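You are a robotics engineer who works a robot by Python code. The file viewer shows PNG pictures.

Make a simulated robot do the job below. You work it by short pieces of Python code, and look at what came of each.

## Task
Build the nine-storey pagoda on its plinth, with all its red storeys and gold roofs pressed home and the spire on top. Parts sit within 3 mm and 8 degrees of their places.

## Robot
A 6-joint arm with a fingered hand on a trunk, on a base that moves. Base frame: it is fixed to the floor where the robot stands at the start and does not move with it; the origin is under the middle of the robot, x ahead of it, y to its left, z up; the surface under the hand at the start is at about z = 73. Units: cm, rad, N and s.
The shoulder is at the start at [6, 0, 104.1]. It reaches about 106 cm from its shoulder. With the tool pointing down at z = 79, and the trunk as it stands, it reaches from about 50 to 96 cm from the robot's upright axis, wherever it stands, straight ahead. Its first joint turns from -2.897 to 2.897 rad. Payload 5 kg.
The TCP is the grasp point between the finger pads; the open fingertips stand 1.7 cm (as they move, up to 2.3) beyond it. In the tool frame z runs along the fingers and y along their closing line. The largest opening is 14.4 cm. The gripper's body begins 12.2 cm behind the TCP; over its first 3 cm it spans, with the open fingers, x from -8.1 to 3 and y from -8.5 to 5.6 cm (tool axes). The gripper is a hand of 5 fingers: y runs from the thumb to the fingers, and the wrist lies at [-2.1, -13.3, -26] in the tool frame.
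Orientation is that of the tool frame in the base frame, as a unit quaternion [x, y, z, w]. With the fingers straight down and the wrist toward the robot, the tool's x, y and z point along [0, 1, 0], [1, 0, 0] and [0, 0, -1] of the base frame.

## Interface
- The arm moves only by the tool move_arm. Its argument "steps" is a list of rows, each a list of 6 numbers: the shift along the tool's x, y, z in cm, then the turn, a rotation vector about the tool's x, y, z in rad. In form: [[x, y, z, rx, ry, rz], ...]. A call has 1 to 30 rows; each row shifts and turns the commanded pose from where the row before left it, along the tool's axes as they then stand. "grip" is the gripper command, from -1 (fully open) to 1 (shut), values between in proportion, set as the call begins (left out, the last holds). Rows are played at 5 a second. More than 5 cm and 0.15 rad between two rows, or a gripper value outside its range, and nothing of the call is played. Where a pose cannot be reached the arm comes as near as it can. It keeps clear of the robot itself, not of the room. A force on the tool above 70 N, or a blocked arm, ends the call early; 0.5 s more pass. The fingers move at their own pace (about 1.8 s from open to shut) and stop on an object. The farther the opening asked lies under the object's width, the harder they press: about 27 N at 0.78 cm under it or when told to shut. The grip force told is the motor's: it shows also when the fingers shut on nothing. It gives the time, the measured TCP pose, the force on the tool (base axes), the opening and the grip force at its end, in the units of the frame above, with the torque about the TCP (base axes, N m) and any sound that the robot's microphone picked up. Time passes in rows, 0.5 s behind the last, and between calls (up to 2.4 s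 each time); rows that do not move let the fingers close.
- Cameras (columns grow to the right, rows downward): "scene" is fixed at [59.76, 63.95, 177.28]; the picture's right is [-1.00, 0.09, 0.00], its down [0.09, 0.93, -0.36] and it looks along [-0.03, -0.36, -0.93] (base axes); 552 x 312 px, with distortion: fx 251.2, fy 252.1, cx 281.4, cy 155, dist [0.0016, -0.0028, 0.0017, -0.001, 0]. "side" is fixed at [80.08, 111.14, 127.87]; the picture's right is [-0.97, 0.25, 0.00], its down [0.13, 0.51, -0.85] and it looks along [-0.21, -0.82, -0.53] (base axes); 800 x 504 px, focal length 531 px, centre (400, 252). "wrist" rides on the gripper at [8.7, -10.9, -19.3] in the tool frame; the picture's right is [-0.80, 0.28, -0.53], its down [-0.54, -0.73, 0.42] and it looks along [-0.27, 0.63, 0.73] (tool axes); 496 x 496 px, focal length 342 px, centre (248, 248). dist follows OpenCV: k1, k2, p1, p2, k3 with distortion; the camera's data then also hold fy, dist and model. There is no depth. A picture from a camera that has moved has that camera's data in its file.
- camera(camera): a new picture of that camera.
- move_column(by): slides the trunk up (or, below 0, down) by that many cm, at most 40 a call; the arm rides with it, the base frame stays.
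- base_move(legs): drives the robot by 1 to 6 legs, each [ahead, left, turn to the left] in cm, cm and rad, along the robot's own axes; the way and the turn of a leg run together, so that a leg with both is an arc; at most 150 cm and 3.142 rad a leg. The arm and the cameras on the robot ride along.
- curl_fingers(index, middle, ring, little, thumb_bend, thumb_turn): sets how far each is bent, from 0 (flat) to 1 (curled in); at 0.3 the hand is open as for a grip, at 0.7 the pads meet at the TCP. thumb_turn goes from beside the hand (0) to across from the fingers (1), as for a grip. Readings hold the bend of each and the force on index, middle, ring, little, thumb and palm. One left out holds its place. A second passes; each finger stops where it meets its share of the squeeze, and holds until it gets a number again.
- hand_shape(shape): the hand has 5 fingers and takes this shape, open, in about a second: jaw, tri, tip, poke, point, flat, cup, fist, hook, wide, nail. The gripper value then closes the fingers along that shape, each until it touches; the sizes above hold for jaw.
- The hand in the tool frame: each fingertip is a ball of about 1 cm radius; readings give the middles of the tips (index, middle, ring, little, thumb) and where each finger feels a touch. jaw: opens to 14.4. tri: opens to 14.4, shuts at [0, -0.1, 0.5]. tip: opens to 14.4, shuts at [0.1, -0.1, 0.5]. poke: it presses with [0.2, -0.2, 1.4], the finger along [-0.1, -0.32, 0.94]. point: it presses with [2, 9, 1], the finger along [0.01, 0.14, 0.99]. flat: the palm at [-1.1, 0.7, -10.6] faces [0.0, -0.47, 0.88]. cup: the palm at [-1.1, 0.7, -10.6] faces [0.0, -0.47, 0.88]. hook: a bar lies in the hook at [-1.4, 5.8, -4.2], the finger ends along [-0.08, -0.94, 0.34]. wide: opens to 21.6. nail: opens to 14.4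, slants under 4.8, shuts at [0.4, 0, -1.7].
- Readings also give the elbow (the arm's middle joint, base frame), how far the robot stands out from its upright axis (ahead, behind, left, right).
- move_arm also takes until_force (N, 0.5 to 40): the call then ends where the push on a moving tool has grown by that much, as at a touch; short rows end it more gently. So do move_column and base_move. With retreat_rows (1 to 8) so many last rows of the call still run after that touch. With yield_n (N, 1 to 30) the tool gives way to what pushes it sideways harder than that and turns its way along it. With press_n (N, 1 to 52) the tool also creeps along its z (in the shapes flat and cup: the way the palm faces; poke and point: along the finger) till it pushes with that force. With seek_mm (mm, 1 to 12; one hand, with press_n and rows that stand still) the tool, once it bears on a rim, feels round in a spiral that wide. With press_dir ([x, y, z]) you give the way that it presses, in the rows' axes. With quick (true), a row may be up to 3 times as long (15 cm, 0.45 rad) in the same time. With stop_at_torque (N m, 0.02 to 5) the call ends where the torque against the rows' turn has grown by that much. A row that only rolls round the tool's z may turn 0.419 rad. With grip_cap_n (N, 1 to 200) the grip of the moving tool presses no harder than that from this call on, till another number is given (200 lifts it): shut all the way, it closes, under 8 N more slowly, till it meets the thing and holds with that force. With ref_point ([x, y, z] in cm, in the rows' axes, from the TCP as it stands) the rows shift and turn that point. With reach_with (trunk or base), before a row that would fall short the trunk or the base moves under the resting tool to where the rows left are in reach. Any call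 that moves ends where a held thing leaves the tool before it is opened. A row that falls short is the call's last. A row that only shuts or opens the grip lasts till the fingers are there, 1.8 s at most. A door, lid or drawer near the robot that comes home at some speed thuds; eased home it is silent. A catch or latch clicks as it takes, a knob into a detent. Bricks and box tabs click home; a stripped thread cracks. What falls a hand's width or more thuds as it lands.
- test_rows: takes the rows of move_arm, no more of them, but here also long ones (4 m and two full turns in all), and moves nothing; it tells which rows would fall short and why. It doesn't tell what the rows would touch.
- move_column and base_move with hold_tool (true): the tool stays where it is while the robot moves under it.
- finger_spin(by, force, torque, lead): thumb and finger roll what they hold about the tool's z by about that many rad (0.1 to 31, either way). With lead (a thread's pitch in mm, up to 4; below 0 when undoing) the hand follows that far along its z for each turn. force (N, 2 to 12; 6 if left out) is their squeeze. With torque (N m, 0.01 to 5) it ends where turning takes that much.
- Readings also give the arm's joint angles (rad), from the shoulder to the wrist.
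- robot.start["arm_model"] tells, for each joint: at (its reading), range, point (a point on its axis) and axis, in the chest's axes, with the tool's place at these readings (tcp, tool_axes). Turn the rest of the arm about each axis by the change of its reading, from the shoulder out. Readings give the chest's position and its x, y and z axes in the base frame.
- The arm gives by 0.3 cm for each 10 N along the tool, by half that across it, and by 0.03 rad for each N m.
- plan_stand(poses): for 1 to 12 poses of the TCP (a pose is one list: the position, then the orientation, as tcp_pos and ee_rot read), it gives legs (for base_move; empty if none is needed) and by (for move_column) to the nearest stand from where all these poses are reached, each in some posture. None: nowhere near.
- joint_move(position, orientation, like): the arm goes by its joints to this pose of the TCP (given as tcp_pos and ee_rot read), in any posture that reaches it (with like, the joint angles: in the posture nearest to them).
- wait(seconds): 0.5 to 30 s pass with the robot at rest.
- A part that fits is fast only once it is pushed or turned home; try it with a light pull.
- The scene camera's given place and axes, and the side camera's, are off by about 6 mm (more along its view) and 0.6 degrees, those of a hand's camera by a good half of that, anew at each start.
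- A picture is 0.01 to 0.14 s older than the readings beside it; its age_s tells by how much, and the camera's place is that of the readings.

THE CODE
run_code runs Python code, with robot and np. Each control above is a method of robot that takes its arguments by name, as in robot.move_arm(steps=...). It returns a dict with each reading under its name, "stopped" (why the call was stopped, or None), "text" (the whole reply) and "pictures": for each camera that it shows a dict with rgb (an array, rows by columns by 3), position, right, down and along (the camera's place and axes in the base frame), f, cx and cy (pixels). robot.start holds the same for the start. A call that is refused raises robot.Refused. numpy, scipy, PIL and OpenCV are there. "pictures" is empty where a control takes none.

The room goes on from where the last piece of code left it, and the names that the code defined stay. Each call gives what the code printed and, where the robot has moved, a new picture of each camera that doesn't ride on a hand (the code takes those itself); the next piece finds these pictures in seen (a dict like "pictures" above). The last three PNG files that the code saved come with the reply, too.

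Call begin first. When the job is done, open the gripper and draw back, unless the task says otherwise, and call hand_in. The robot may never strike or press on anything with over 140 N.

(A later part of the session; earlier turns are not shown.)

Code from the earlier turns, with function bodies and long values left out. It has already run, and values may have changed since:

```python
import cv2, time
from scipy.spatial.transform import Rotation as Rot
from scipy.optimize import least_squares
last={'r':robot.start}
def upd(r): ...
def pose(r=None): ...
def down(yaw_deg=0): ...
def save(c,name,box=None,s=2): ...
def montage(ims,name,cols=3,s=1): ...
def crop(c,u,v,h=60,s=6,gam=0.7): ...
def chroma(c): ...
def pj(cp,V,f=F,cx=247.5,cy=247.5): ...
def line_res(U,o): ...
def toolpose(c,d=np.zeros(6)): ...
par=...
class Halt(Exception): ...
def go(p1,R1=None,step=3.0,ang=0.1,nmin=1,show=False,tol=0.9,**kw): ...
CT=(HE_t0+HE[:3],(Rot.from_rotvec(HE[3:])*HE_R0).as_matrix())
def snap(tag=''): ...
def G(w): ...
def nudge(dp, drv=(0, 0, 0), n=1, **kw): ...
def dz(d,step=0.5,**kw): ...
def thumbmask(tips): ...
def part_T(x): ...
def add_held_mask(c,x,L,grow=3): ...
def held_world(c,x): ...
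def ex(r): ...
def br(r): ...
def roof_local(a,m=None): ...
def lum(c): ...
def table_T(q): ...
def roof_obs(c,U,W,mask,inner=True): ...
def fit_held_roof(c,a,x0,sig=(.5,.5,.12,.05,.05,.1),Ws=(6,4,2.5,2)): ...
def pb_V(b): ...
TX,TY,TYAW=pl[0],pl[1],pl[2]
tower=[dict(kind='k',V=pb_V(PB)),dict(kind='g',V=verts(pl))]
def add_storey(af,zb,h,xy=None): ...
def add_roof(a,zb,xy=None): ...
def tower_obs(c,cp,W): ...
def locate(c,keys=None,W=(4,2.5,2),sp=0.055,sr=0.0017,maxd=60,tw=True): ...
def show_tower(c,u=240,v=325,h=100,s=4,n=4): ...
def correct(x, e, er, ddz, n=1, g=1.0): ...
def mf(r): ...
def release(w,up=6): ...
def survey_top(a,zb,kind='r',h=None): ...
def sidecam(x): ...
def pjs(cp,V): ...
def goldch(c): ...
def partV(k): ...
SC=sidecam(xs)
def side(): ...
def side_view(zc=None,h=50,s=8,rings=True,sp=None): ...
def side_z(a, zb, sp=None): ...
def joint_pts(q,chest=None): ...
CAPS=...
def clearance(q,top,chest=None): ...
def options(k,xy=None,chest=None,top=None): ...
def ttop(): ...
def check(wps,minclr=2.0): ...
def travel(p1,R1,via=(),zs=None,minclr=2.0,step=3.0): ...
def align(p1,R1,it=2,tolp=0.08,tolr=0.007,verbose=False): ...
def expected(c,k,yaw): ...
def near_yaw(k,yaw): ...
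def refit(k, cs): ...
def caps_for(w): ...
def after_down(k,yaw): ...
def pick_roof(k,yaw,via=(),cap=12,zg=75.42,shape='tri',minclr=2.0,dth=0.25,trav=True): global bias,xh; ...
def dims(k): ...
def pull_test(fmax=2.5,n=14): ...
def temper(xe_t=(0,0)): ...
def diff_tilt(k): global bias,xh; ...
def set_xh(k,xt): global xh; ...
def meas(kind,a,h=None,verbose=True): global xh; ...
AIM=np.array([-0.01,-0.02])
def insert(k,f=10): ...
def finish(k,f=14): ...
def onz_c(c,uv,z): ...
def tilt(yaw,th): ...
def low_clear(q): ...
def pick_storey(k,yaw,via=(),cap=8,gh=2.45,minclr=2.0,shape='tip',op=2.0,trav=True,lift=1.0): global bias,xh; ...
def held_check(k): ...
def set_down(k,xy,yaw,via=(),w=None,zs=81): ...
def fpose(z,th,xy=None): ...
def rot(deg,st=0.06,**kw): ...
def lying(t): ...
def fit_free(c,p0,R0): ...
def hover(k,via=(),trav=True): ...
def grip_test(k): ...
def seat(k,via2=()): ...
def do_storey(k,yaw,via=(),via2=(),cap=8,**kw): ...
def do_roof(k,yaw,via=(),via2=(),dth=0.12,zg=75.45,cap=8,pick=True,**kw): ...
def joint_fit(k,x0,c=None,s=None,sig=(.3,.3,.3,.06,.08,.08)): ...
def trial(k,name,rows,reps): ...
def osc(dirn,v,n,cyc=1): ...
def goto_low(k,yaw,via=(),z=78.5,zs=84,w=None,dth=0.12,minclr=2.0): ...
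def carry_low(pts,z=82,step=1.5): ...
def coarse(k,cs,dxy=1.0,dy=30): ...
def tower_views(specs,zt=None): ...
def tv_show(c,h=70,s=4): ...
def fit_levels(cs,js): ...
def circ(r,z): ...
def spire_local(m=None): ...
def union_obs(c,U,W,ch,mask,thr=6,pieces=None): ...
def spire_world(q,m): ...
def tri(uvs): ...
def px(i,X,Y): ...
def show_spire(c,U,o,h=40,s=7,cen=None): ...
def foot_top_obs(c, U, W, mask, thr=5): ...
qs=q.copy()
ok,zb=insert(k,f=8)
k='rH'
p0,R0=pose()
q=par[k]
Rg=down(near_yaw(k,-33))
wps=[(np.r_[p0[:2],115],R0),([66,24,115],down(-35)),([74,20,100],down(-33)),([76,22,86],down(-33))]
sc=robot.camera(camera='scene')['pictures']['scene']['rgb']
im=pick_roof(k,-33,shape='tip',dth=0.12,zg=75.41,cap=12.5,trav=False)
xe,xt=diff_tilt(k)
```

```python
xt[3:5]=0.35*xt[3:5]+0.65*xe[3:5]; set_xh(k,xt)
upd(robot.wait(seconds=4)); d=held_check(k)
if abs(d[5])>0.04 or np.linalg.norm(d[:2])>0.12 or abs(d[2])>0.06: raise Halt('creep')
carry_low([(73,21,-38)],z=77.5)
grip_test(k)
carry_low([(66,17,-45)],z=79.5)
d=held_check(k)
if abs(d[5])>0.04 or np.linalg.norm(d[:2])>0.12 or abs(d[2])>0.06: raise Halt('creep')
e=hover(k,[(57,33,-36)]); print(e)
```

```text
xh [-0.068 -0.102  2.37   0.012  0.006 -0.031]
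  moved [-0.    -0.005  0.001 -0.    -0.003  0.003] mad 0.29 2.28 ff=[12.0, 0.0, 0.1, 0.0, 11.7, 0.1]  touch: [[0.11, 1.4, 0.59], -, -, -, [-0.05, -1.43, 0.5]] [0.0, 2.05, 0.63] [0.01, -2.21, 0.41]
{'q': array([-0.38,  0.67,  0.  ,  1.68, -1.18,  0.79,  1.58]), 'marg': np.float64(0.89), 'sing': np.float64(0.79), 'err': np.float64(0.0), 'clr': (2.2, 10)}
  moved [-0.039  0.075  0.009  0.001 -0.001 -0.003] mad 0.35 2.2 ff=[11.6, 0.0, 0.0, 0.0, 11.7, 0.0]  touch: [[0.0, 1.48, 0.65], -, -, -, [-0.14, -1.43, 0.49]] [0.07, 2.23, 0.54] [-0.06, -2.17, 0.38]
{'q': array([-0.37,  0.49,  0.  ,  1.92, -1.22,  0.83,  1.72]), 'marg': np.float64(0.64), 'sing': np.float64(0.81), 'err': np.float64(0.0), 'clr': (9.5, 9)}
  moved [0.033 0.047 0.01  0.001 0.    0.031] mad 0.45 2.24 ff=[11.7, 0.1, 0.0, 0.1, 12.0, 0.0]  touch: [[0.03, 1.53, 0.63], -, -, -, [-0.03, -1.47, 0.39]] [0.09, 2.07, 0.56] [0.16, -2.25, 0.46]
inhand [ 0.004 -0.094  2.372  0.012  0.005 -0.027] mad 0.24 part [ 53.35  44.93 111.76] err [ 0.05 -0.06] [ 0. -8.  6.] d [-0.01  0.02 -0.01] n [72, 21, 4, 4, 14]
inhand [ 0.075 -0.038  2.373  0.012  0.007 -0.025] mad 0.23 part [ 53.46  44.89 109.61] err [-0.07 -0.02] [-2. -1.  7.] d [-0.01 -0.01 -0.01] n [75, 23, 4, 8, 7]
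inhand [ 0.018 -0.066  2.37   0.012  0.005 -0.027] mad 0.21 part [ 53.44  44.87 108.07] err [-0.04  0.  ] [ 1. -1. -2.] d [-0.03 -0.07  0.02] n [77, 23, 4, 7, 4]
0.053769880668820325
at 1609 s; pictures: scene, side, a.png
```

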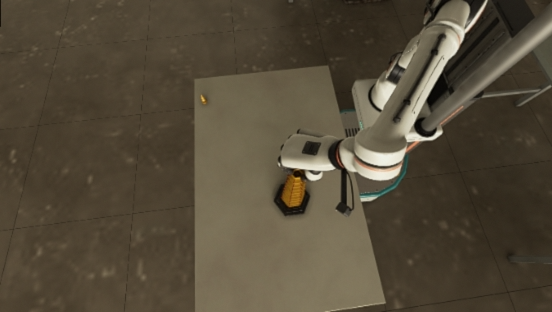

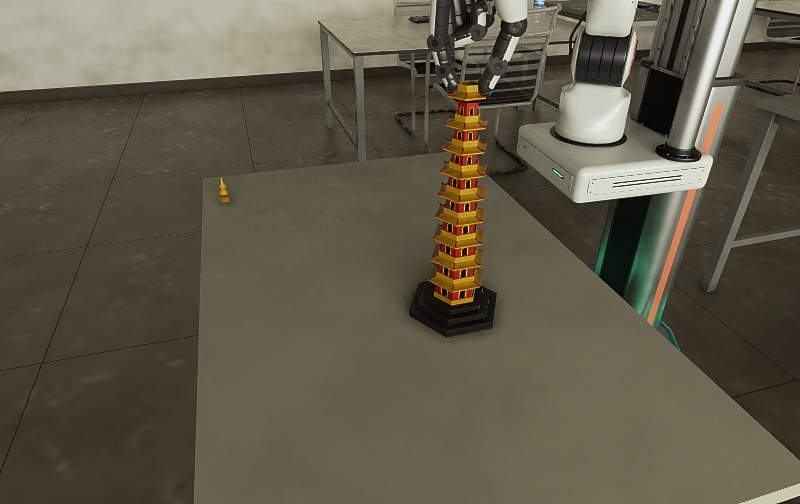

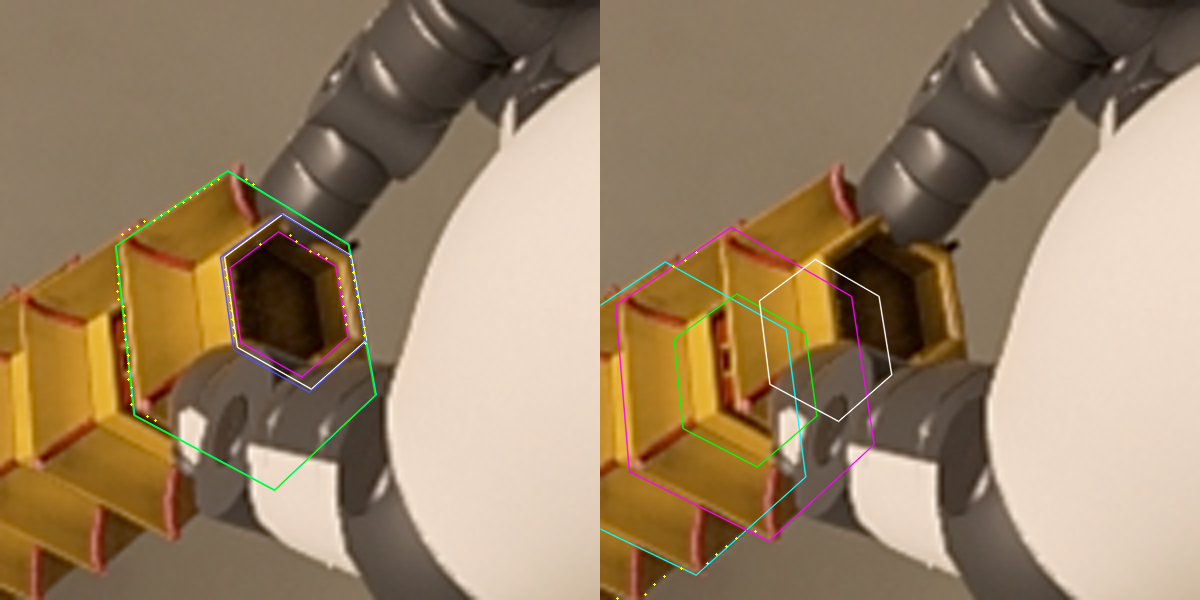

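```python
ok,zb=insert(k,f=8)
if ok: finish(k,f=11)
else: save(side_view(zc=ttop()),'b.png',s=1)
```

```text
touch p=[ 53.46  44.81 109.87] F=[0.4, -0.3, -0.1] T=[-0.06, -0.09, -0.04] w=2.19 ff=[13.7, 0.1, 0.0, 0.0, 12.4, 0.1] STOP:stopped in row 13: the force on the tool changed by as much  touch: [[0.13, 1.61, 0.73], -, -, -, [0.04, -1.34, 0.32]] | heard: snap
  base z ~ 107.48 rim 107.73
press p=[ 53.43  44.84 109.84] F=[0.35, -0.06, 7.18] T=[-0.04, -0.1, -0.01] w=2.2 ff=[16.6, 0.0, 0.0, 0.0, 15.1, 0.0]  touch: [[0.16, 1.71, 0.8], -, -, -, [-0.14, -1.52, 0.69]]
  base z ~ 107.45 want 107.3 snap True
press2 p=[ 53.49  44.81 109.83] F=[0.39, -0.14, 10.45] T=[-0.02, -0.06, -0.01] w=2.21 ff=[17.4, 0.1, 0.0, 0.0, 17.1, 0.0]  touch: [[0.12, 1.77, 1.0], -, -, -, [-0.21, -1.72, 0.79]]
pull [(0.01, 7.0), (0.03, 2.4), (-0.08, 0.2), (-0.03, -2.1), (0.0, -4.8)] HELD
rel p=[ 53.49  44.98 109.88] F=[-0.19, -0.06, -0.34] T=[-0.02, -0.02, 0.0] w=4.42 ff=[0.1, 0.1, 0.0, 0.1, 0.0, 0.0]  
side: dx -0.14 zb 107.22 n 18
d [ 0.02 -0.02  0.02] top 109.32
at 1625 s; pictures: scene, side, b.png
```

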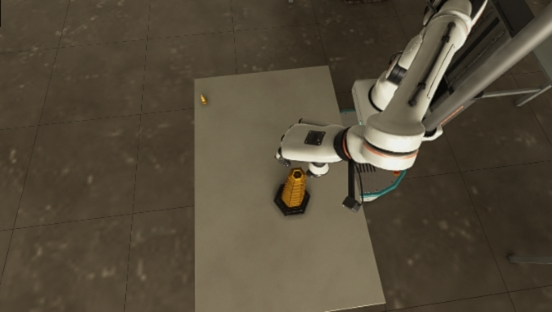

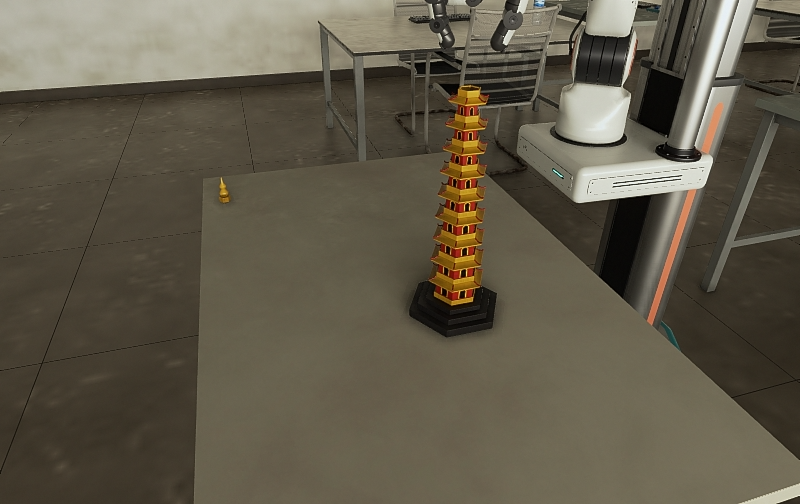

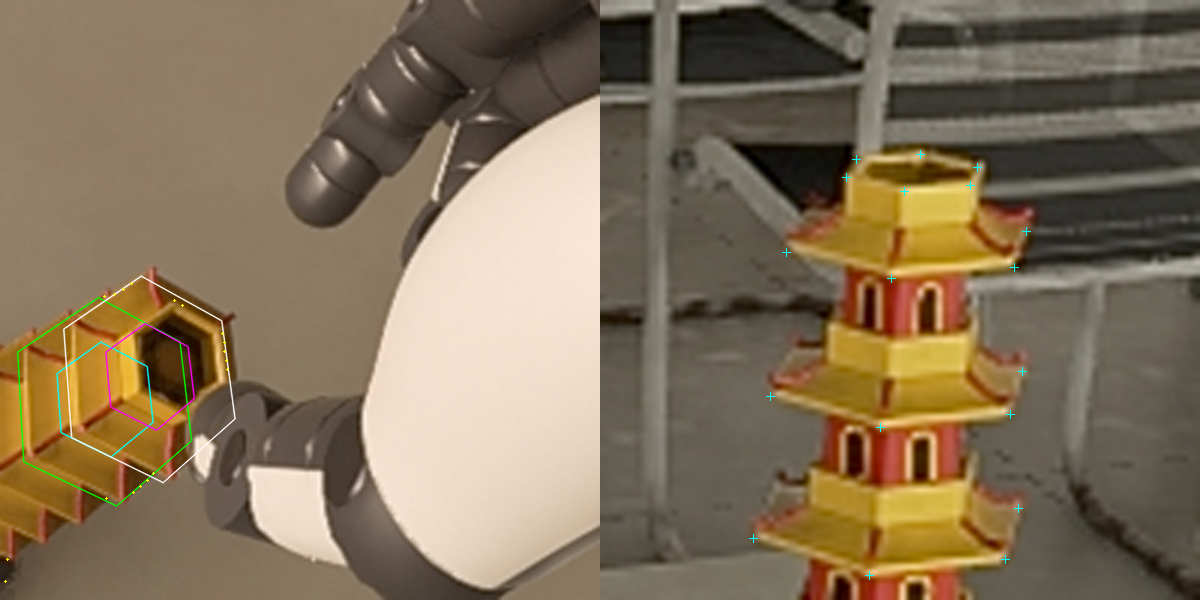

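```python
TV2=tower_views([(-27,(170,260),116.5),(-60,(170,260),116.5),(5,(170,260),116.5),(-27,(150,130),116),(-60,(150,130),116),(-45,(120,380),116.5)])
montage([tv_show(c,h=50,s=5) for c in TV2],'a.png',3)
fit_levels(TV2,range(11,len(tower),2))
```

```text
-27 [ 45.5  42.7 116.5] [-0.01 -0.02 -0.01] (5.2, 0)
-60 [ 45.6  47.3 116.5] [-0.02  0.03 -0.02] (5.5, 0)
5 [ 47.9  38.9 116.5] [ 0.04  0.03 -0.01] (5.3, 0)
-27 [ 30.9  40.4 116. ] [ 0.01 -0.01 -0.  ] (5.5, 0)
skip -60 (150, 130) 116 bad path {'q': array([-1.31,  0.44,  0.  ,  1.05, -1.91,  2.97,  0.79]), 'marg': np.float64(-0.11), 'sing': np.float64(2.04), 'err': np.float64(0.0), 
-45 [ 53.8  38.3 116.5] [ 0.03  0.08 -0.05] (5.3, 3)
11 g 93.79117905359479 [ 0.04 -0.04 -0.12] sd [0.06 0.03 0.14] 12 0.19
13 g 97.25875209444361 [-0.01  0.    0.01] sd [0.03 0.03 0.07] 25 0.29
15 g 100.70256017434299 [-0.01  0.01  0.04] sd [0.03 0.02 0.06] 34 0.29
17 g 104.0428746765368 [-0.01  0.01  0.03] sd [0.02 0.02 0.04] 36 0.24
19 g 107.27294628514468 [ 0.01 -0.01  0.01] sd [0.01 0.01 0.02] 136 0.17
at 1642 s; pictures: scene, side, a.png
```

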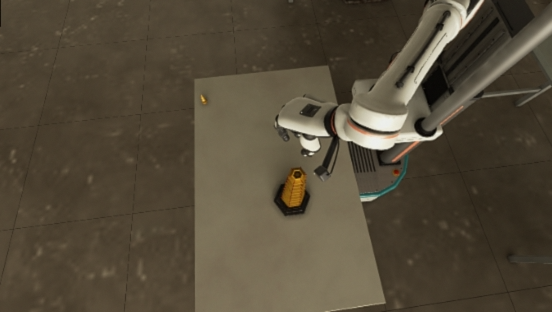

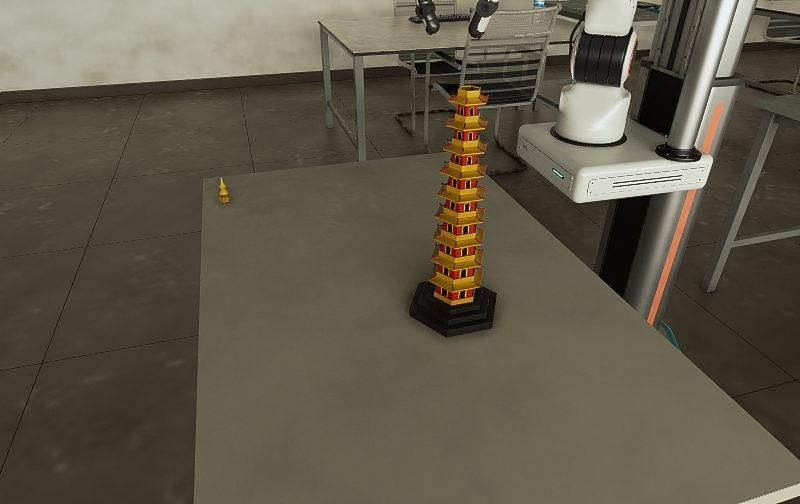

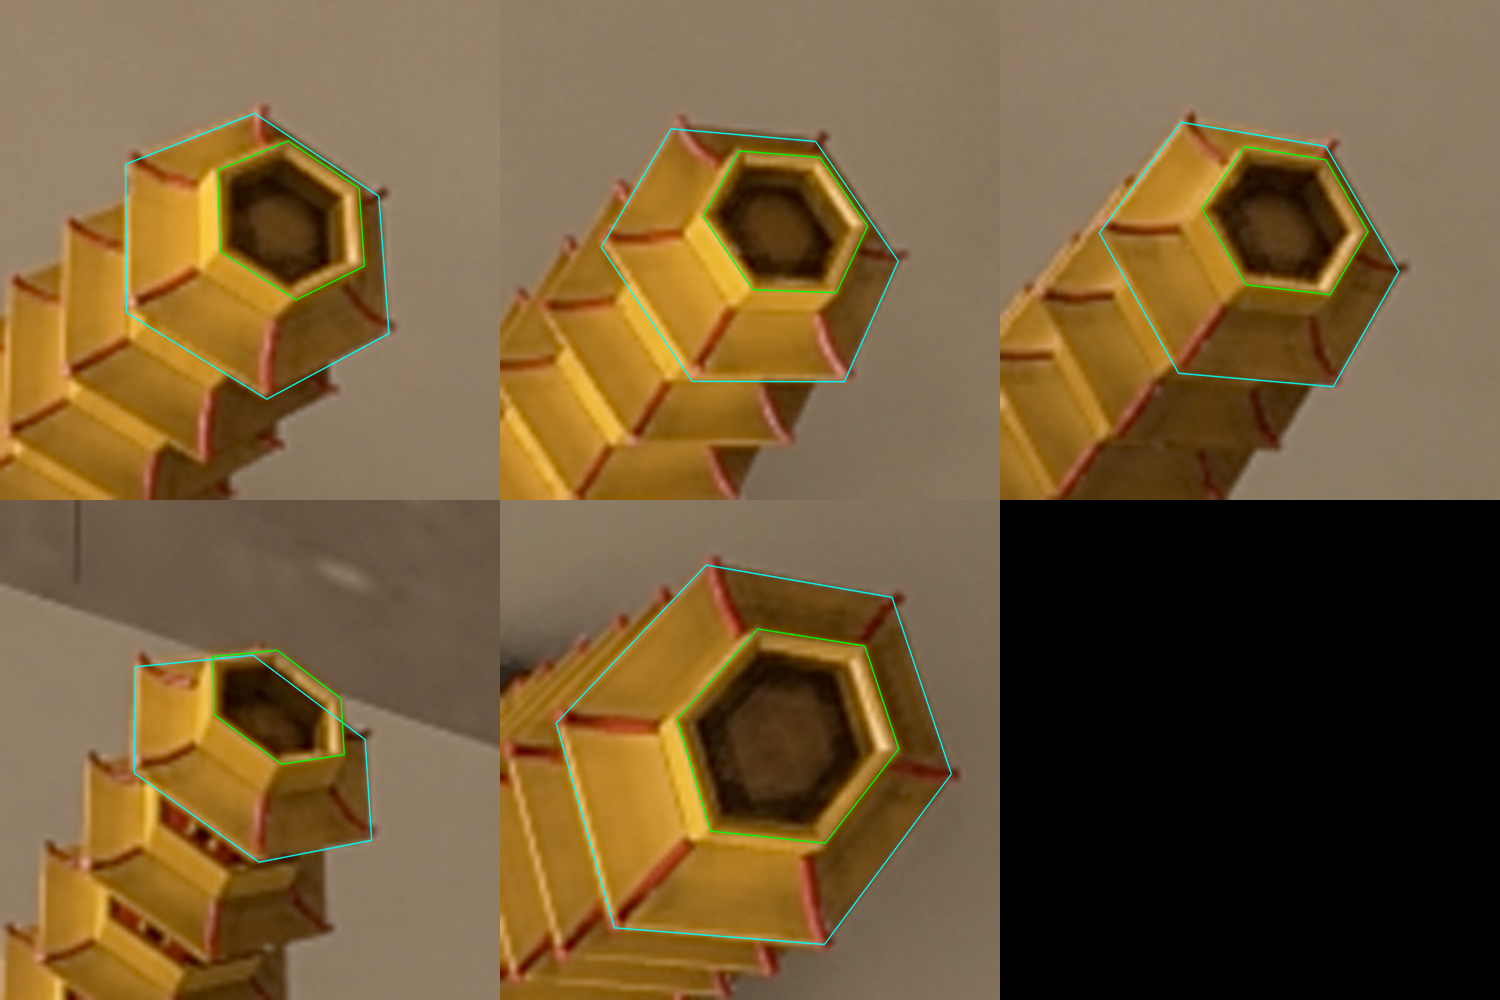

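```python
def fit_spire(c,x0,sig=(.4,.4,.03,.004,.004,.1),Ws=(4,2.5,2),mask=None,pieces=None,top=True):
    mask=thumbmask(c['tips']) if mask is None else mask; x0=np.array(x0[:6],float); x=x0.copy(); sg=np.array(sig); L=spire_local()
    def U_(x):
        p,R=part_T(x); return pj(CT,p+R.apply(L))
    for W in Ws:
        U=U_(x); o=union_obs(c,U,W,chroma(c),mask,pieces=pieces).reshape(-1,4)
        if top and W<3: o=np.r_[o,foot_top_obs(c,U,W,mask)]
        def res(x):
            r=line_res(U_(x),o)/0.5; r=np.sign(r)*np.sqrt(np.log1p(r**2))*0.8
            return np.r_[r,(x-x0)/sg]
        s=least_squares(res,x,x_scale=sg); x=s.x
    sd=np.sqrt(np.diag(np.linalg.inv(s.jac.T@s.jac)))
    return x,sd,np.median(abs(line_res(U_(x),o))),o,U_(x)
k='spire'; SYAW=qs[2]-60
Rg=down(SYAW)*Rot.from_rotvec([-0.06,0,0])
wps=[([62,22,116.5],down(-45)),([74,5,98],down(-50)),([86,-4,88],down(-30)),([qs[0],qs[1],85],Rg)]; print(check(wps+[([qs[0],qs[1],76.4],Rg)]))
for p,R in wps: go(p,R)
upd(robot.move_arm(steps=[[0]*6],grip=G(4.2))); CAPS[:5]=caps_for(4.2)
go([qs[0],qs[1],82],Rg,step=1)
c=snap('sp'); locate(c); xe=expected(c,k,SYAW); x,sd,mad,o,U=fit_spire(c,xe); print(xe.round(3),x.round(3),sd.round(3),mad,len(o)); print(last['r']['fingertips'])
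save(show_spire(c,U,o,h=55,s=7),'c.png',s=1)
```

```text
{'q': array([ 0.14,  1.03,  0.  ,  1.09, -0.49,  0.42,  0.41]), 'marg': np.float64(0.88), 'sing': np.float64(0.42), 'err': np.float64(0.0), 'clr': (5.8, 3)}
[ 0.031 -0.474  9.135  0.061 -0.004  0.006] [-0.028 -0.535  9.136  0.062 -0.005  0.006] [0.016 0.017 0.03  0.004 0.003 0.033] 0.14937410728083603 65
[[0.07, 3.0, 0.48], [-1.22, -0.57, -6.74], [-3.49, -0.94, -7.78], [-5.14, -1.24, -8.84], [-0.06, -3.2, 0.34]]
at 1651 s; pictures: scene, side, c.png
```

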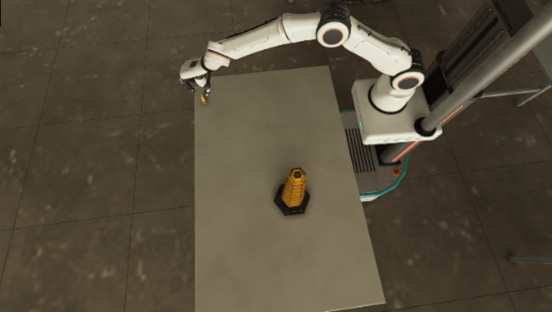

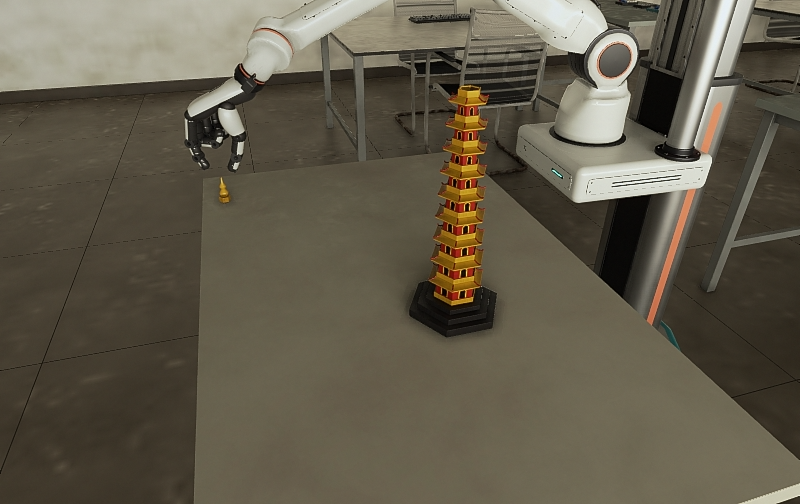

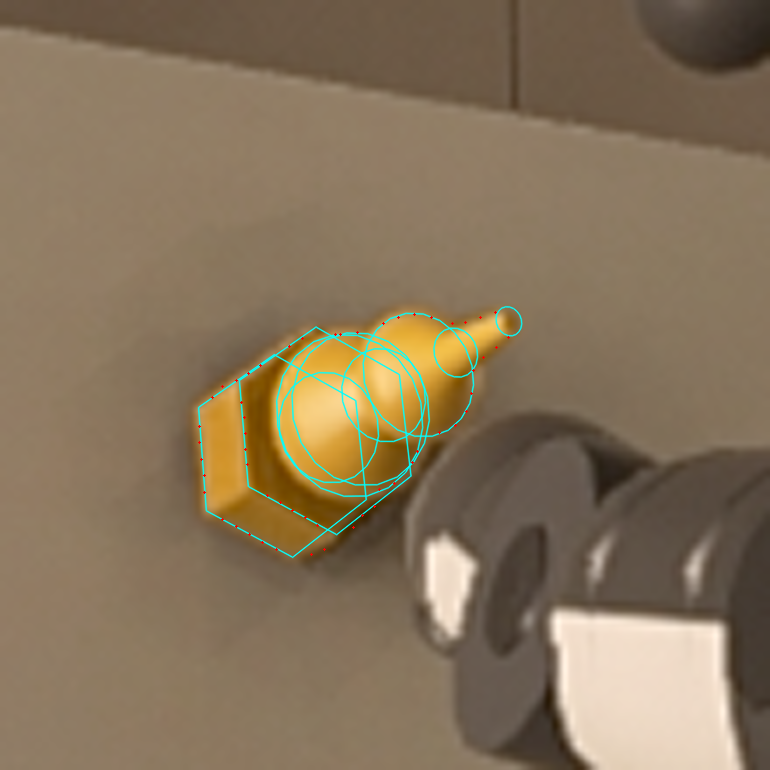

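```python
NECK=np.array([0.03,-0.1,0.5])
def sp_align(ztar,it=3,W=(4,2.5,2)):
    for i in range(it+1):
        c=snap('sp'); c['d']=c['d0'].copy(); xe=expected(c,'spire',SYAW); x,sd,mad,o,U=fit_spire(c,xe,Ws=W)
        p,R=part_T(x); pt,Rt=toolpose(c,c['d']); nw=pt+Rt.apply(p+R.apply([0,0,3.0]))
        e=nw+[0,0,ztar]-(pt+Rt.apply(NECK)); er=(Rg*Rt.inv()).as_rotvec()
        print(' x',x.round(3),'mad',round(mad,2),len(o),'e',e.round(2),(er*1e3).round(0))
        if (abs(e[:2]).max()<0.06 and abs(e[2])<0.07 and abs(er).max()<0.008) or i==it: break
        if np.linalg.norm(e[:2])>0.6: raise Halt('far')
        r=nudge(e*[0.8,0.8,0.9],er*0.7,n=int(max(1,abs(e[2])/0.5)),**({'until_force':3} if abs(e[2])>0.5 else {}))
        if r['stopped']: raise Halt(br(r))
    return c,x,o,U
c,x,o,U=sp_align(3.5,it=1)
c,x,o,U=sp_align(0,it=4)
print(br(last['r']),last['r']['fingertips'])
s_=side(); pt,Rt=toolpose(c,c['d']); u,v=pjs(SC,pt[None])[0]
montage([show_spire(c,U,o,h=50,s=7),crop(s_,u,v,h=35,s=10)],'c.png',2)
xb_sp=x.copy()
```

```text
x [-0.03  -0.534  9.136  0.062 -0.005  0.002] mad 0.17 66 e [ 0.08 -0.06 -2.15] [-3.  2. -6.]
 x [-0.002 -0.477  7.184  0.057  0.002  0.005] mad 0.09 58 e [-0.01 -0.05 -0.19] [ 2. -4.  1.]
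 x [-0.003 -0.478  7.184  0.057  0.002  0.004] mad 0.09 58 e [-0.01 -0.05 -3.69] [ 2. -4.  1.]
 x [ 0.058 -0.242  3.9    0.057  0.002  0.012] mad 0.13 73 e [ 0.06  0.   -0.4 ] [ 1. -2.  1.]
 x [ 0.026 -0.187  3.584  0.059  0.002  0.023] mad 0.18 75 e [ 0.08 -0.05 -0.08] [ 2. -2.  0.]
 x [ 0.046 -0.328  3.434  0.064  0.002  0.022] mad 0.18 74 e [-0.03  0.02  0.06] [ 3.  5. -2.]
p=[91.41 -6.41 76.46] F=[0.1, -0.3, 0.2] T=[-0.01, -0.03, 0.01] w=4.43 ff=[0.0, 0.0, 0.1, 0.0, 0.0, 0.1]   [[0.07, 3.0, 0.48], [-1.22, -0.57, -6.74], [-3.49, -0.94, -7.78], [-5.14, -1.24, -8.84], [-0.06, -3.2, 0.34]]
at 1656 s; pictures: scene, side, c.png
```

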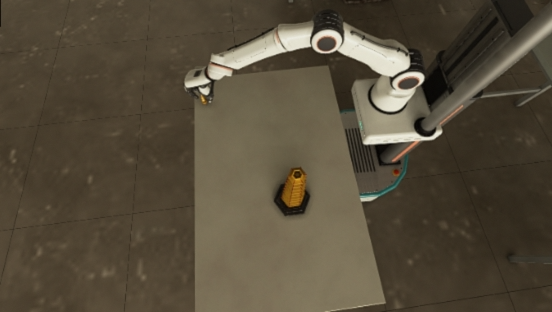

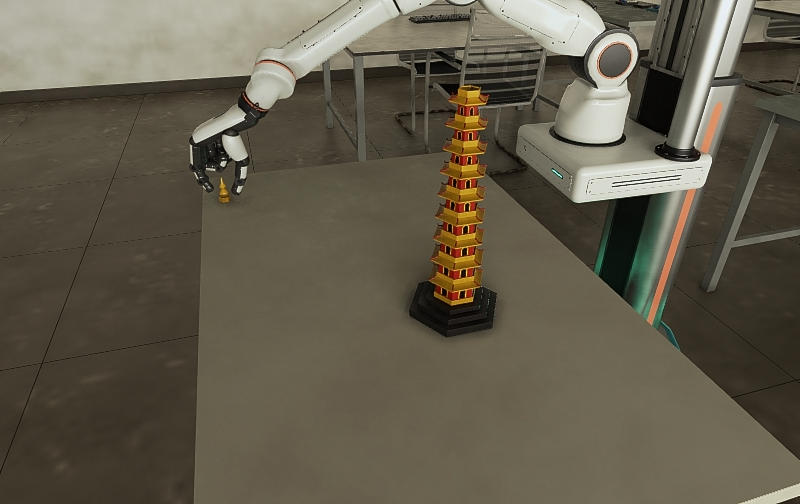

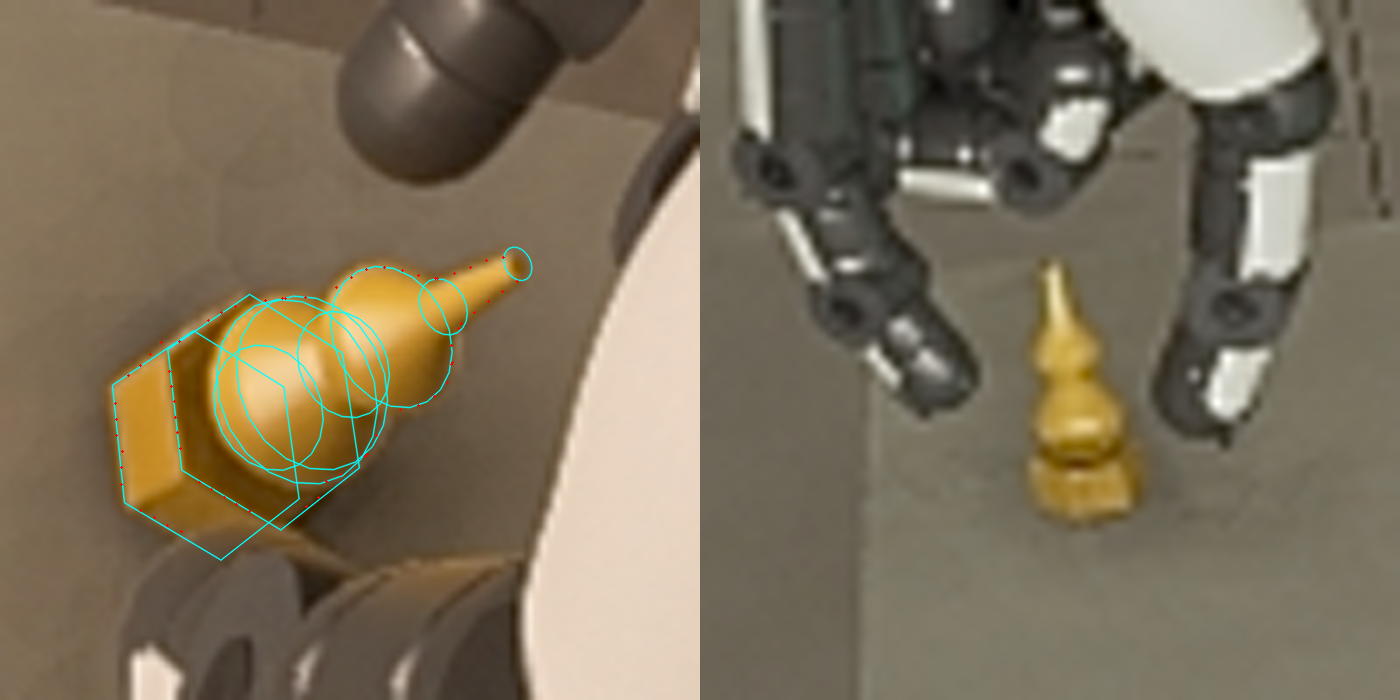

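```python
r=upd(robot.move_arm(steps=[[0]*6],grip=G(2.0))); print(br(r),r['fingertips'])
c=snap('sp'); x,sd,mad,o,U=fit_spire(c,xb_sp); print(x.round(3),mad); xb_sp2=x.copy(); im0=show_spire(c,U,o,h=50,s=7)
r=upd(robot.move_arm(steps=[[0]*6]*4,grip=1,grip_cap_n=7)); r=upd(robot.wait(seconds=1.5)); print(br(r),r['fingertips'])
c=snap('sp'); x,sd,mad,o,U=fit_spire(c,xb_sp2,sig=(.3,.3,.05,.04,.04,.1)); print(x.round(3),sd.round(3),mad)
s_=side(); pt,Rt=toolpose(c,c['d0']); u,v=pjs(SC,pt[None])[0]
montage([im0,show_spire(c,U,o,h=50,s=7),crop(s_,u,v,h=35,s=10)],'c.png',3)
```

```text
p=[91.4  -6.41 76.48] F=[0.02, -0.03, -0.02] T=[-0.01, 0.02, 0.0] w=2.02 ff=[0.0, 0.0, 0.1, 0.0, 0.1, 0.1]   [[0.08, 1.93, 0.54], [-1.26, -0.4, -6.77], [-3.5, -0.98, -7.87], [-5.15, -1.24, -8.78], [-0.02, -2.02, 0.38]]
[ 0.018 -0.287  3.434  0.064  0.001  0.018] 0.236085916631808
p=[91.39 -6.4  76.5 ] F=[-0.04, 0.06, 0.38] T=[0.02, 0.0, 0.01] w=0.75 ff=[5.4, 0.0, 0.0, 0.0, 5.6, 0.0]  touch: [[-0.01, 0.68, 0.57], -, -, -, [-0.08, -0.54, 0.7]] [[0.15, 1.45, 0.65], [-1.2, -0.28, -8.38], [-3.64, -0.67, -9.36], [-5.29, -0.8, -9.98], [0.0, -1.32, 0.42]]
[ 0.012 -0.134  3.435  0.057 -0.018  0.04 ] [0.025 0.036 0.049 0.011 0.008 0.038] 0.24202407150153848
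at 1661 s; pictures: scene, side
```

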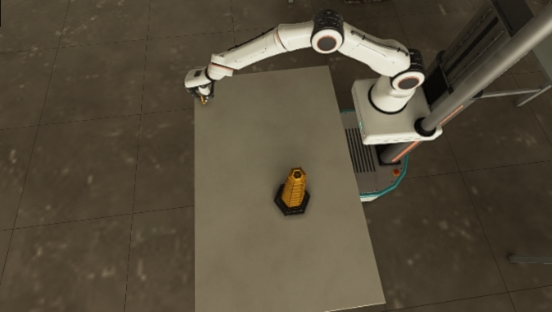

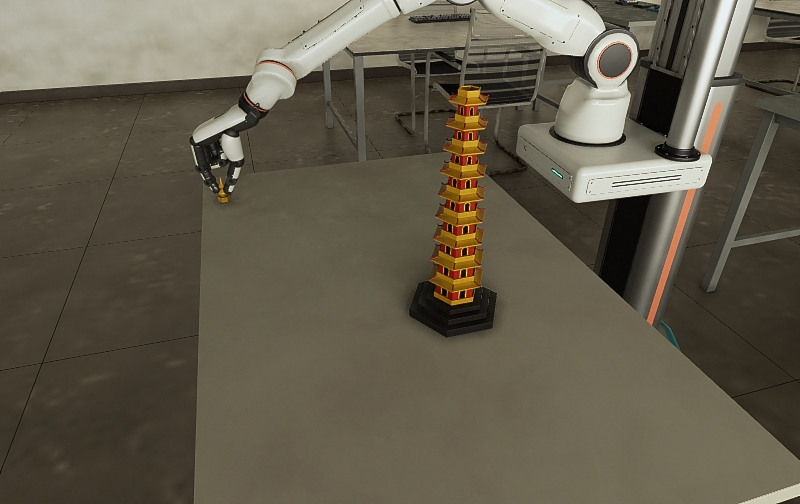

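```python
xg=x.copy()
dz(0.5,0.17); r=upd(robot.wait(seconds=2)); print(br(r),r['fingertips'])
def sp_check(x0,sig=(.3,.3,.08,.04,.04,.1),name='c.png'):
    c=snap('sp'); x,sd,mad,o,U=fit_spire(c,x0,sig=sig); print('spire',x.round(3),'sd',sd.round(3),'mad',round(mad,2),len(o),br(last['r']).split('w=')[1])
    if name:
        s_=side(); pt,Rt=toolpose(c,c['d0']); p,R=part_T(x); Us=pjs(SC,pt+Rt.apply(p+R.apply(spire_local())))
        montage([show_spire(c,U,o,h=50,s=7),show_spire(s_,Us,[],h=25,s=14)],name,2)
    return x
x1=sp_check(xg)
```

```text
p=[91.49 -6.58 77.03] F=[-0.12, -0.08, -0.11] T=[0.03, 0.0, -0.01] w=0.74 ff=[5.4, 0.0, 0.0, 0.1, 5.3, 0.0]  touch: [[0.01, 0.78, 0.64], -, -, -, [-0.08, -0.49, 0.54]] [[0.15, 1.45, 0.65], [-1.2, -0.28, -8.38], [-3.64, -0.67, -9.36], [-5.29, -0.8, -9.98], [0.0, -1.32, 0.42]]
spire [ 0.014 -0.121  3.44   0.049 -0.017  0.044] sd [0.029 0.043 0.078 0.012 0.008 0.034] mad 0.16 47 0.74 ff=[5.4, 0.0, 0.0, 0.1, 5.3, 0.0]  touch: [[0.01, 0.78, 0.64], -, -, -, [-0.08, -0.49, 0.54]]
at 1664 s; pictures: scene, side, c.png
```

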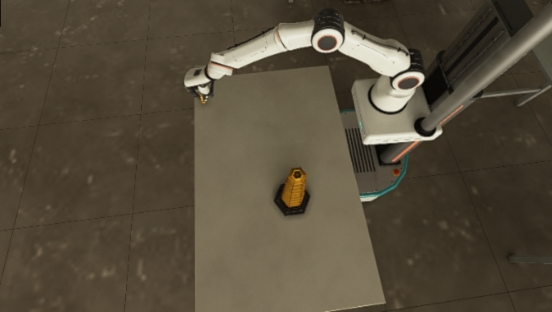

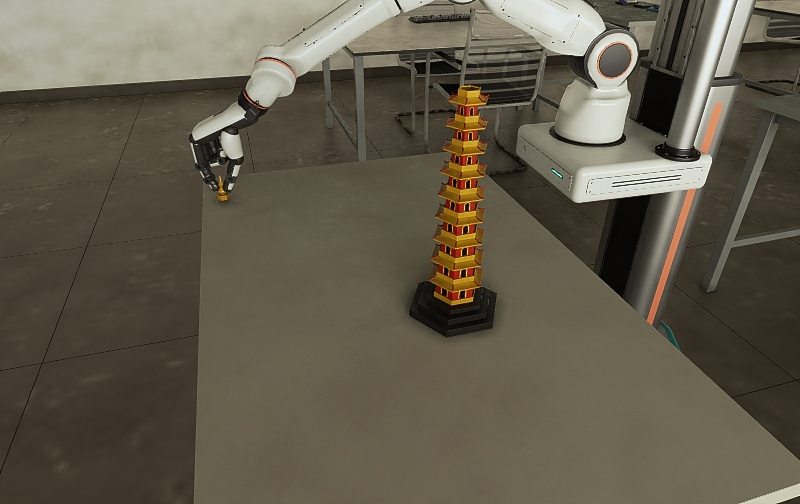

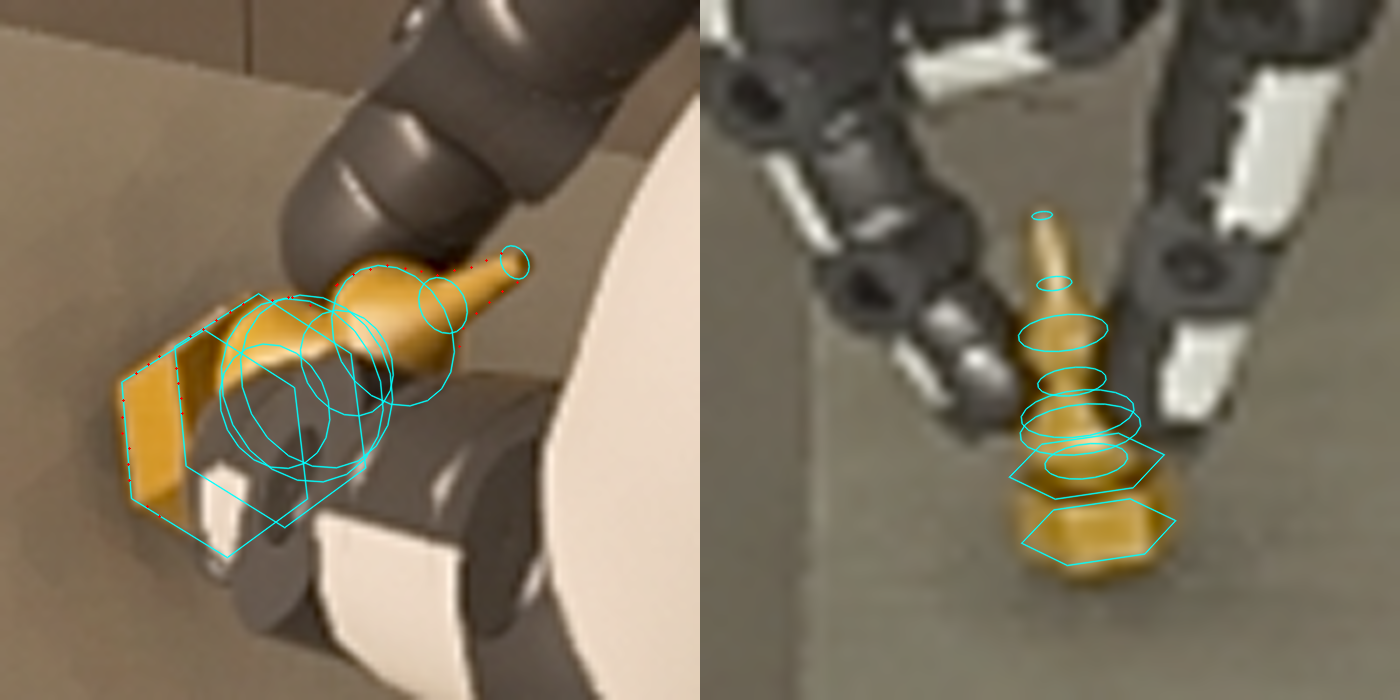

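```python
TILT=Rot.from_rotvec([-0.055,0,0])
wps=[([91.4,-6.5,77.6],down(-20)*TILT),([84,-2,77.6],down(-38)*TILT)]; print(check(wps))
for p,R in wps: go(p,R,step=0.8,ang=0.04)
x2=sp_check(x1,name=None)
if abs(x2[5]-x1[5])>0.08 or np.linalg.norm((x2-x1)[:3])>0.15: raise Halt('creep')
wps=[([68,14,77.6],down(-50)*TILT)]; print(check(wps))
for p,R in wps: go(p,R,step=1.3,ang=0.05)
x3=sp_check(x2,name=None)
upd(robot.move_arm(steps=[[1.3,0,0,0,0,0],[-1.3,0,0,0,0,0],[0,1.3,0,0,0,0],[0,-1.3,0,0,0,0],[0,0,-1.3,0,0,0],[0,0,1.3,0,0,0]]*3+[[0]*6]*4)); upd(robot.wait(seconds=5))
x4=sp_check(x3); print(last['r']['fingertips'])
```

```text
{'q': array([ 0.02,  0.82,  0.  ,  1.43, -1.11,  0.57,  1.28]), 'marg': np.float64(1.05), 'sing': np.float64(0.41), 'err': np.float64(0.0), 'clr': (30.7, 10)}
spire [ 0.056 -0.096  3.454  0.036 -0.017  0.087] sd [0.03  0.045 0.078 0.012 0.008 0.041] mad 0.16 45 0.69 ff=[5.7, 0.1, 0.0, 0.1, 5.5, 0.1]  touch: [[-0.05, 0.69, 0.63], -, -, -, [0.01, -0.41, 0.61]]
{'q': array([-0.34,  0.57,  0.  ,  1.88, -1.32,  0.87,  1.84]), 'marg': np.float64(0.69), 'sing': np.float64(0.56), 'err': np.float64(0.0), 'clr': (11.9, 10)}
spire [ 0.018 -0.137  3.466  0.032 -0.015  0.074] sd [0.03  0.045 0.078 0.012 0.009 0.037] mad 0.15 46 0.98 ff=[5.9, 0.1, 0.1, 0.1, 5.9, 0.0]  touch: [[-0.12, 0.63, 0.59], -, -, -, [0.09, -0.64, 0.66]]
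spire [-0.062 -0.141  3.476  0.035 -0.022  0.054] sd [0.032 0.048 0.078 0.012 0.009 0.048] mad 0.24 43 0.92 ff=[5.7, 0.0, 0.0, 0.0, 6.0, 0.1]  touch: [[-0.11, 0.69, 0.53], -, -, -, [-0.09, -0.51, 0.55]]
[[0.07, 1.36, 0.47], [-1.2, -0.28, -8.38], [-3.64, -0.67, -9.36], [-5.29, -0.8, -9.98], [-0.02, -1.35, 0.34]]
at 1681 s; pictures: scene, side, c.png
```

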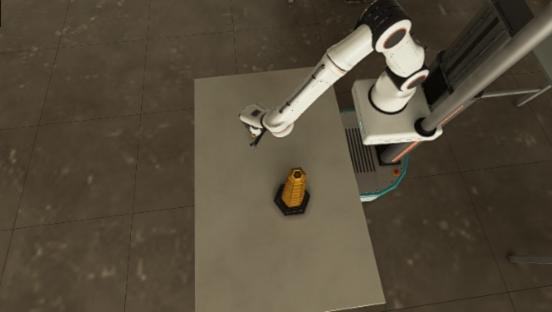

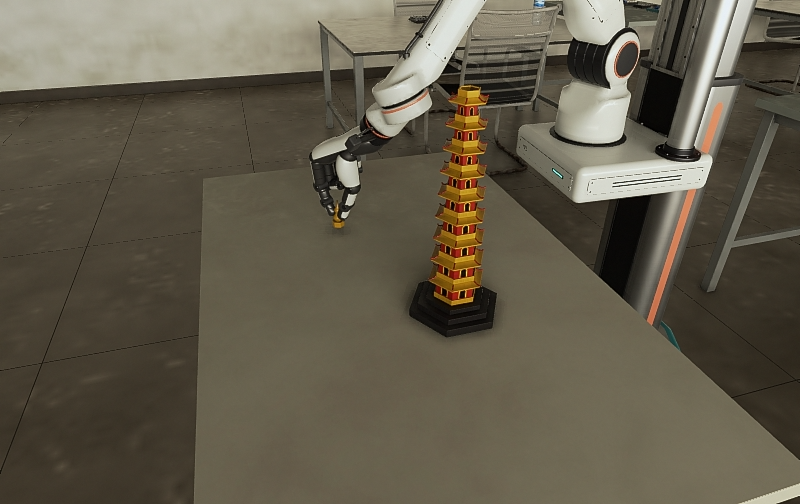

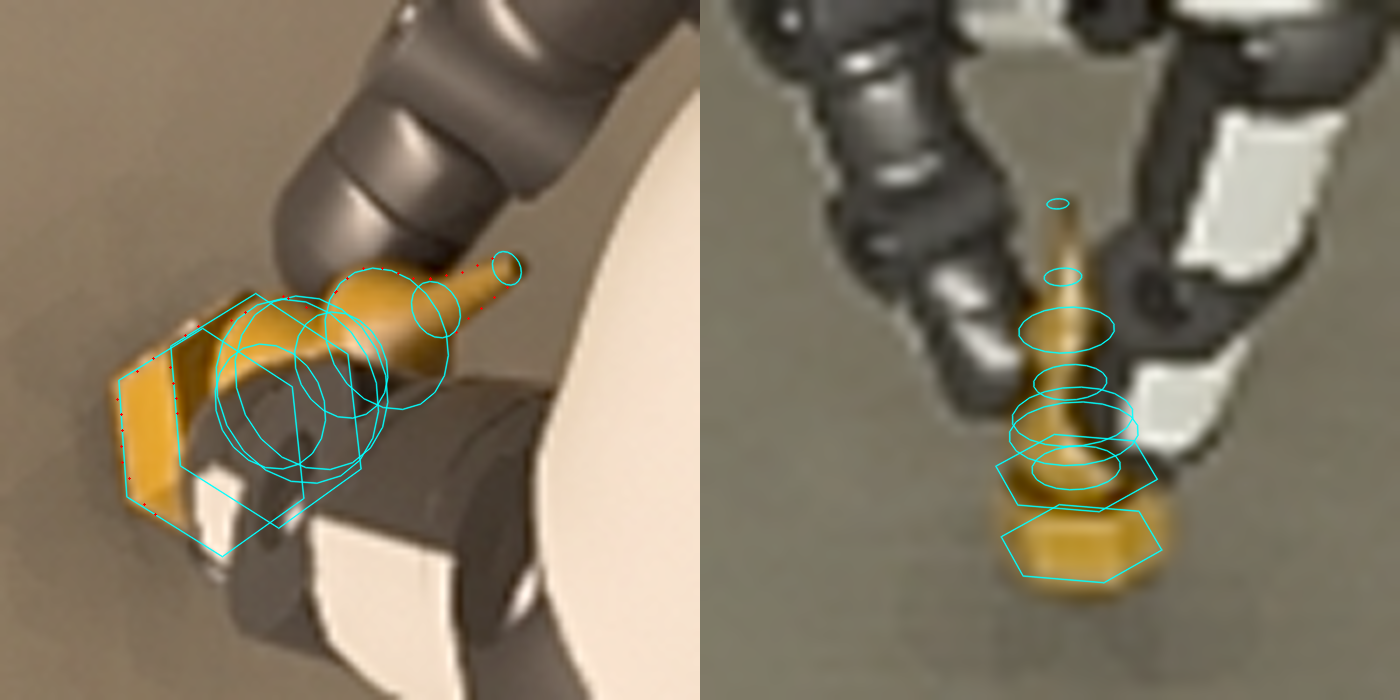

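```python
xh=np.mean([x2,x3,x4],0); xh[2]=3.47; xh[5]=0.06; bias=np.zeros(6); print(xh.round(3))
rim=ttop(); p,R=part_T(xh); Rt=Rot.from_euler('z',TYAW-60,degrees=True)*R.inv(); pt=np.array([TX,TY,rim+4])-Rt.apply(p)
wps=[([68,14,pt[2]],down(-50)*TILT),([58,30,pt[2]],Rt),(pt+[-1,-8,0],Rt)]; print(check(wps+[(pt,Rt),(pt-[0,0,3.6],Rt)],0.3))
for p,R in wps: go(p,R,step=1.3,ang=0.05)
upd(robot.wait(seconds=1))
xs_=[sp_check(xh,sig=(.2,.2,.02,.02,.02,.06),name=None) for _ in range(2)]+[sp_check(xh,sig=(.2,.2,.02,.02,.02,.06),name='b.png')]
xh=np.mean(xs_,0); print(xh.round(3))
def sp_meas(name='a.png'):
    c=snap('ins'); x,sd,mad,o,U=fit_spire(c,xh,sig=(.1,.1,.01,.008,.008,.02),Ws=(2.5,2,1.5))
    add_held_mask(c,x,spire_local()); locate(c)
    pw,Rw=held_world(c,x); er=(Rot.from_euler('z',TYAW-60,degrees=True)*Rw.inv()).as_rotvec(); e=np.array([TX,TY])-pw[:2]
    print('inhand',x.round(3),'mad',mad.round(2),len(o),'part',pw.round(2),'err',e.round(2),(er*1e3).round(0),'d',(c['d']-c['d0'])[:3].round(2),'n',[len(o_) for _,o_,_ in c['tob']])
    if name:
        s_=side(); Us=pjs(SC,pw+Rw.apply(spire_local()))
        montage([show_spire(c,U,o,h=50,s=6),show_tower(c,h=75,s=4),show_spire(s_,Us,[],h=30,s=10,cen=Us[:12].mean(0)-[0,6])],name,3)
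    return c,x,pw,e,er
p,R=part_T(xh); Rt=Rot.from_euler('z',TYAW-60,degrees=True)*R.inv(); pt=np.array([TX,TY,rim+4])-Rt.apply(p)
go(pt,Rt,step=1.0)
c,x,pw,e,er=sp_meas(None); e=e+AIM
if np.linalg.norm(e)>0.9 or abs(er).max()>0.06: raise Halt('off')
correct(x,e,er*0.8,rim+1.8-pw[2],3)
c,x,pw,e,er=sp_meas()
```

```text
[ 0.004 -0.125  3.47   0.034 -0.018  0.06 ]
{'q': array([-0.93,  0.19,  0.  ,  1.46, -1.16,  1.61,  0.98]), 'marg': np.float64(0.69), 'sing': np.float64(0.87), 'err': np.float64(0.0), 'clr': (1.8, 3)}
spire [ 0.016 -0.036  3.47   0.032 -0.016  0.057] sd [0.02  0.027 0.02  0.01  0.007 0.034] mad 0.16 43 0.81 ff=[5.9, 0.0, 0.0, 0.2, 5.9, 0.1]  touch: [[-0.01, 0.71, 0.57], -, -, -, [-0.02, -0.5, 0.47]]
spire [ 0.015 -0.038  3.47   0.034 -0.014  0.056] sd [0.021 0.027 0.02  0.01  0.007 0.034] mad 0.16 43 0.81 ff=[5.9, 0.0, 0.0, 0.2, 5.9, 0.1]  touch: [[-0.01, 0.71, 0.57], -, -, -, [-0.02, -0.5, 0.47]]
spire [ 0.015 -0.039  3.47   0.034 -0.015  0.057] sd [0.021 0.027 0.02  0.01  0.007 0.034] mad 0.2 44 0.81 ff=[5.9, 0.0, 0.0, 0.2, 5.9, 0.1]  touch: [[-0.01, 0.71, 0.57], -, -, -, [-0.02, -0.5, 0.47]]
[ 0.015 -0.038  3.47   0.033 -0.015  0.057]
inhand [ 0.037 -0.056  3.47   0.034 -0.014  0.06 ] mad 0.28 44 part [ 53.45  44.96 113.2 ] err [-0.05 -0.09] [3. 5. 3.] d [-0.02  0.02 -0.02] n [72, 21, 4, 5, 7, 8, 20]
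inhand [ 0.06  -0.066  3.47   0.035 -0.012  0.059] mad 0.37 44 part [ 53.35  44.8  111.13] err [0.04 0.08] [-3. -4.  2.] d [ 0.01  0.   -0.01] n [74, 23, 5, 5, 8, 8, 18]
at 1698 s; pictures: scene, side, b.png, a.png
```

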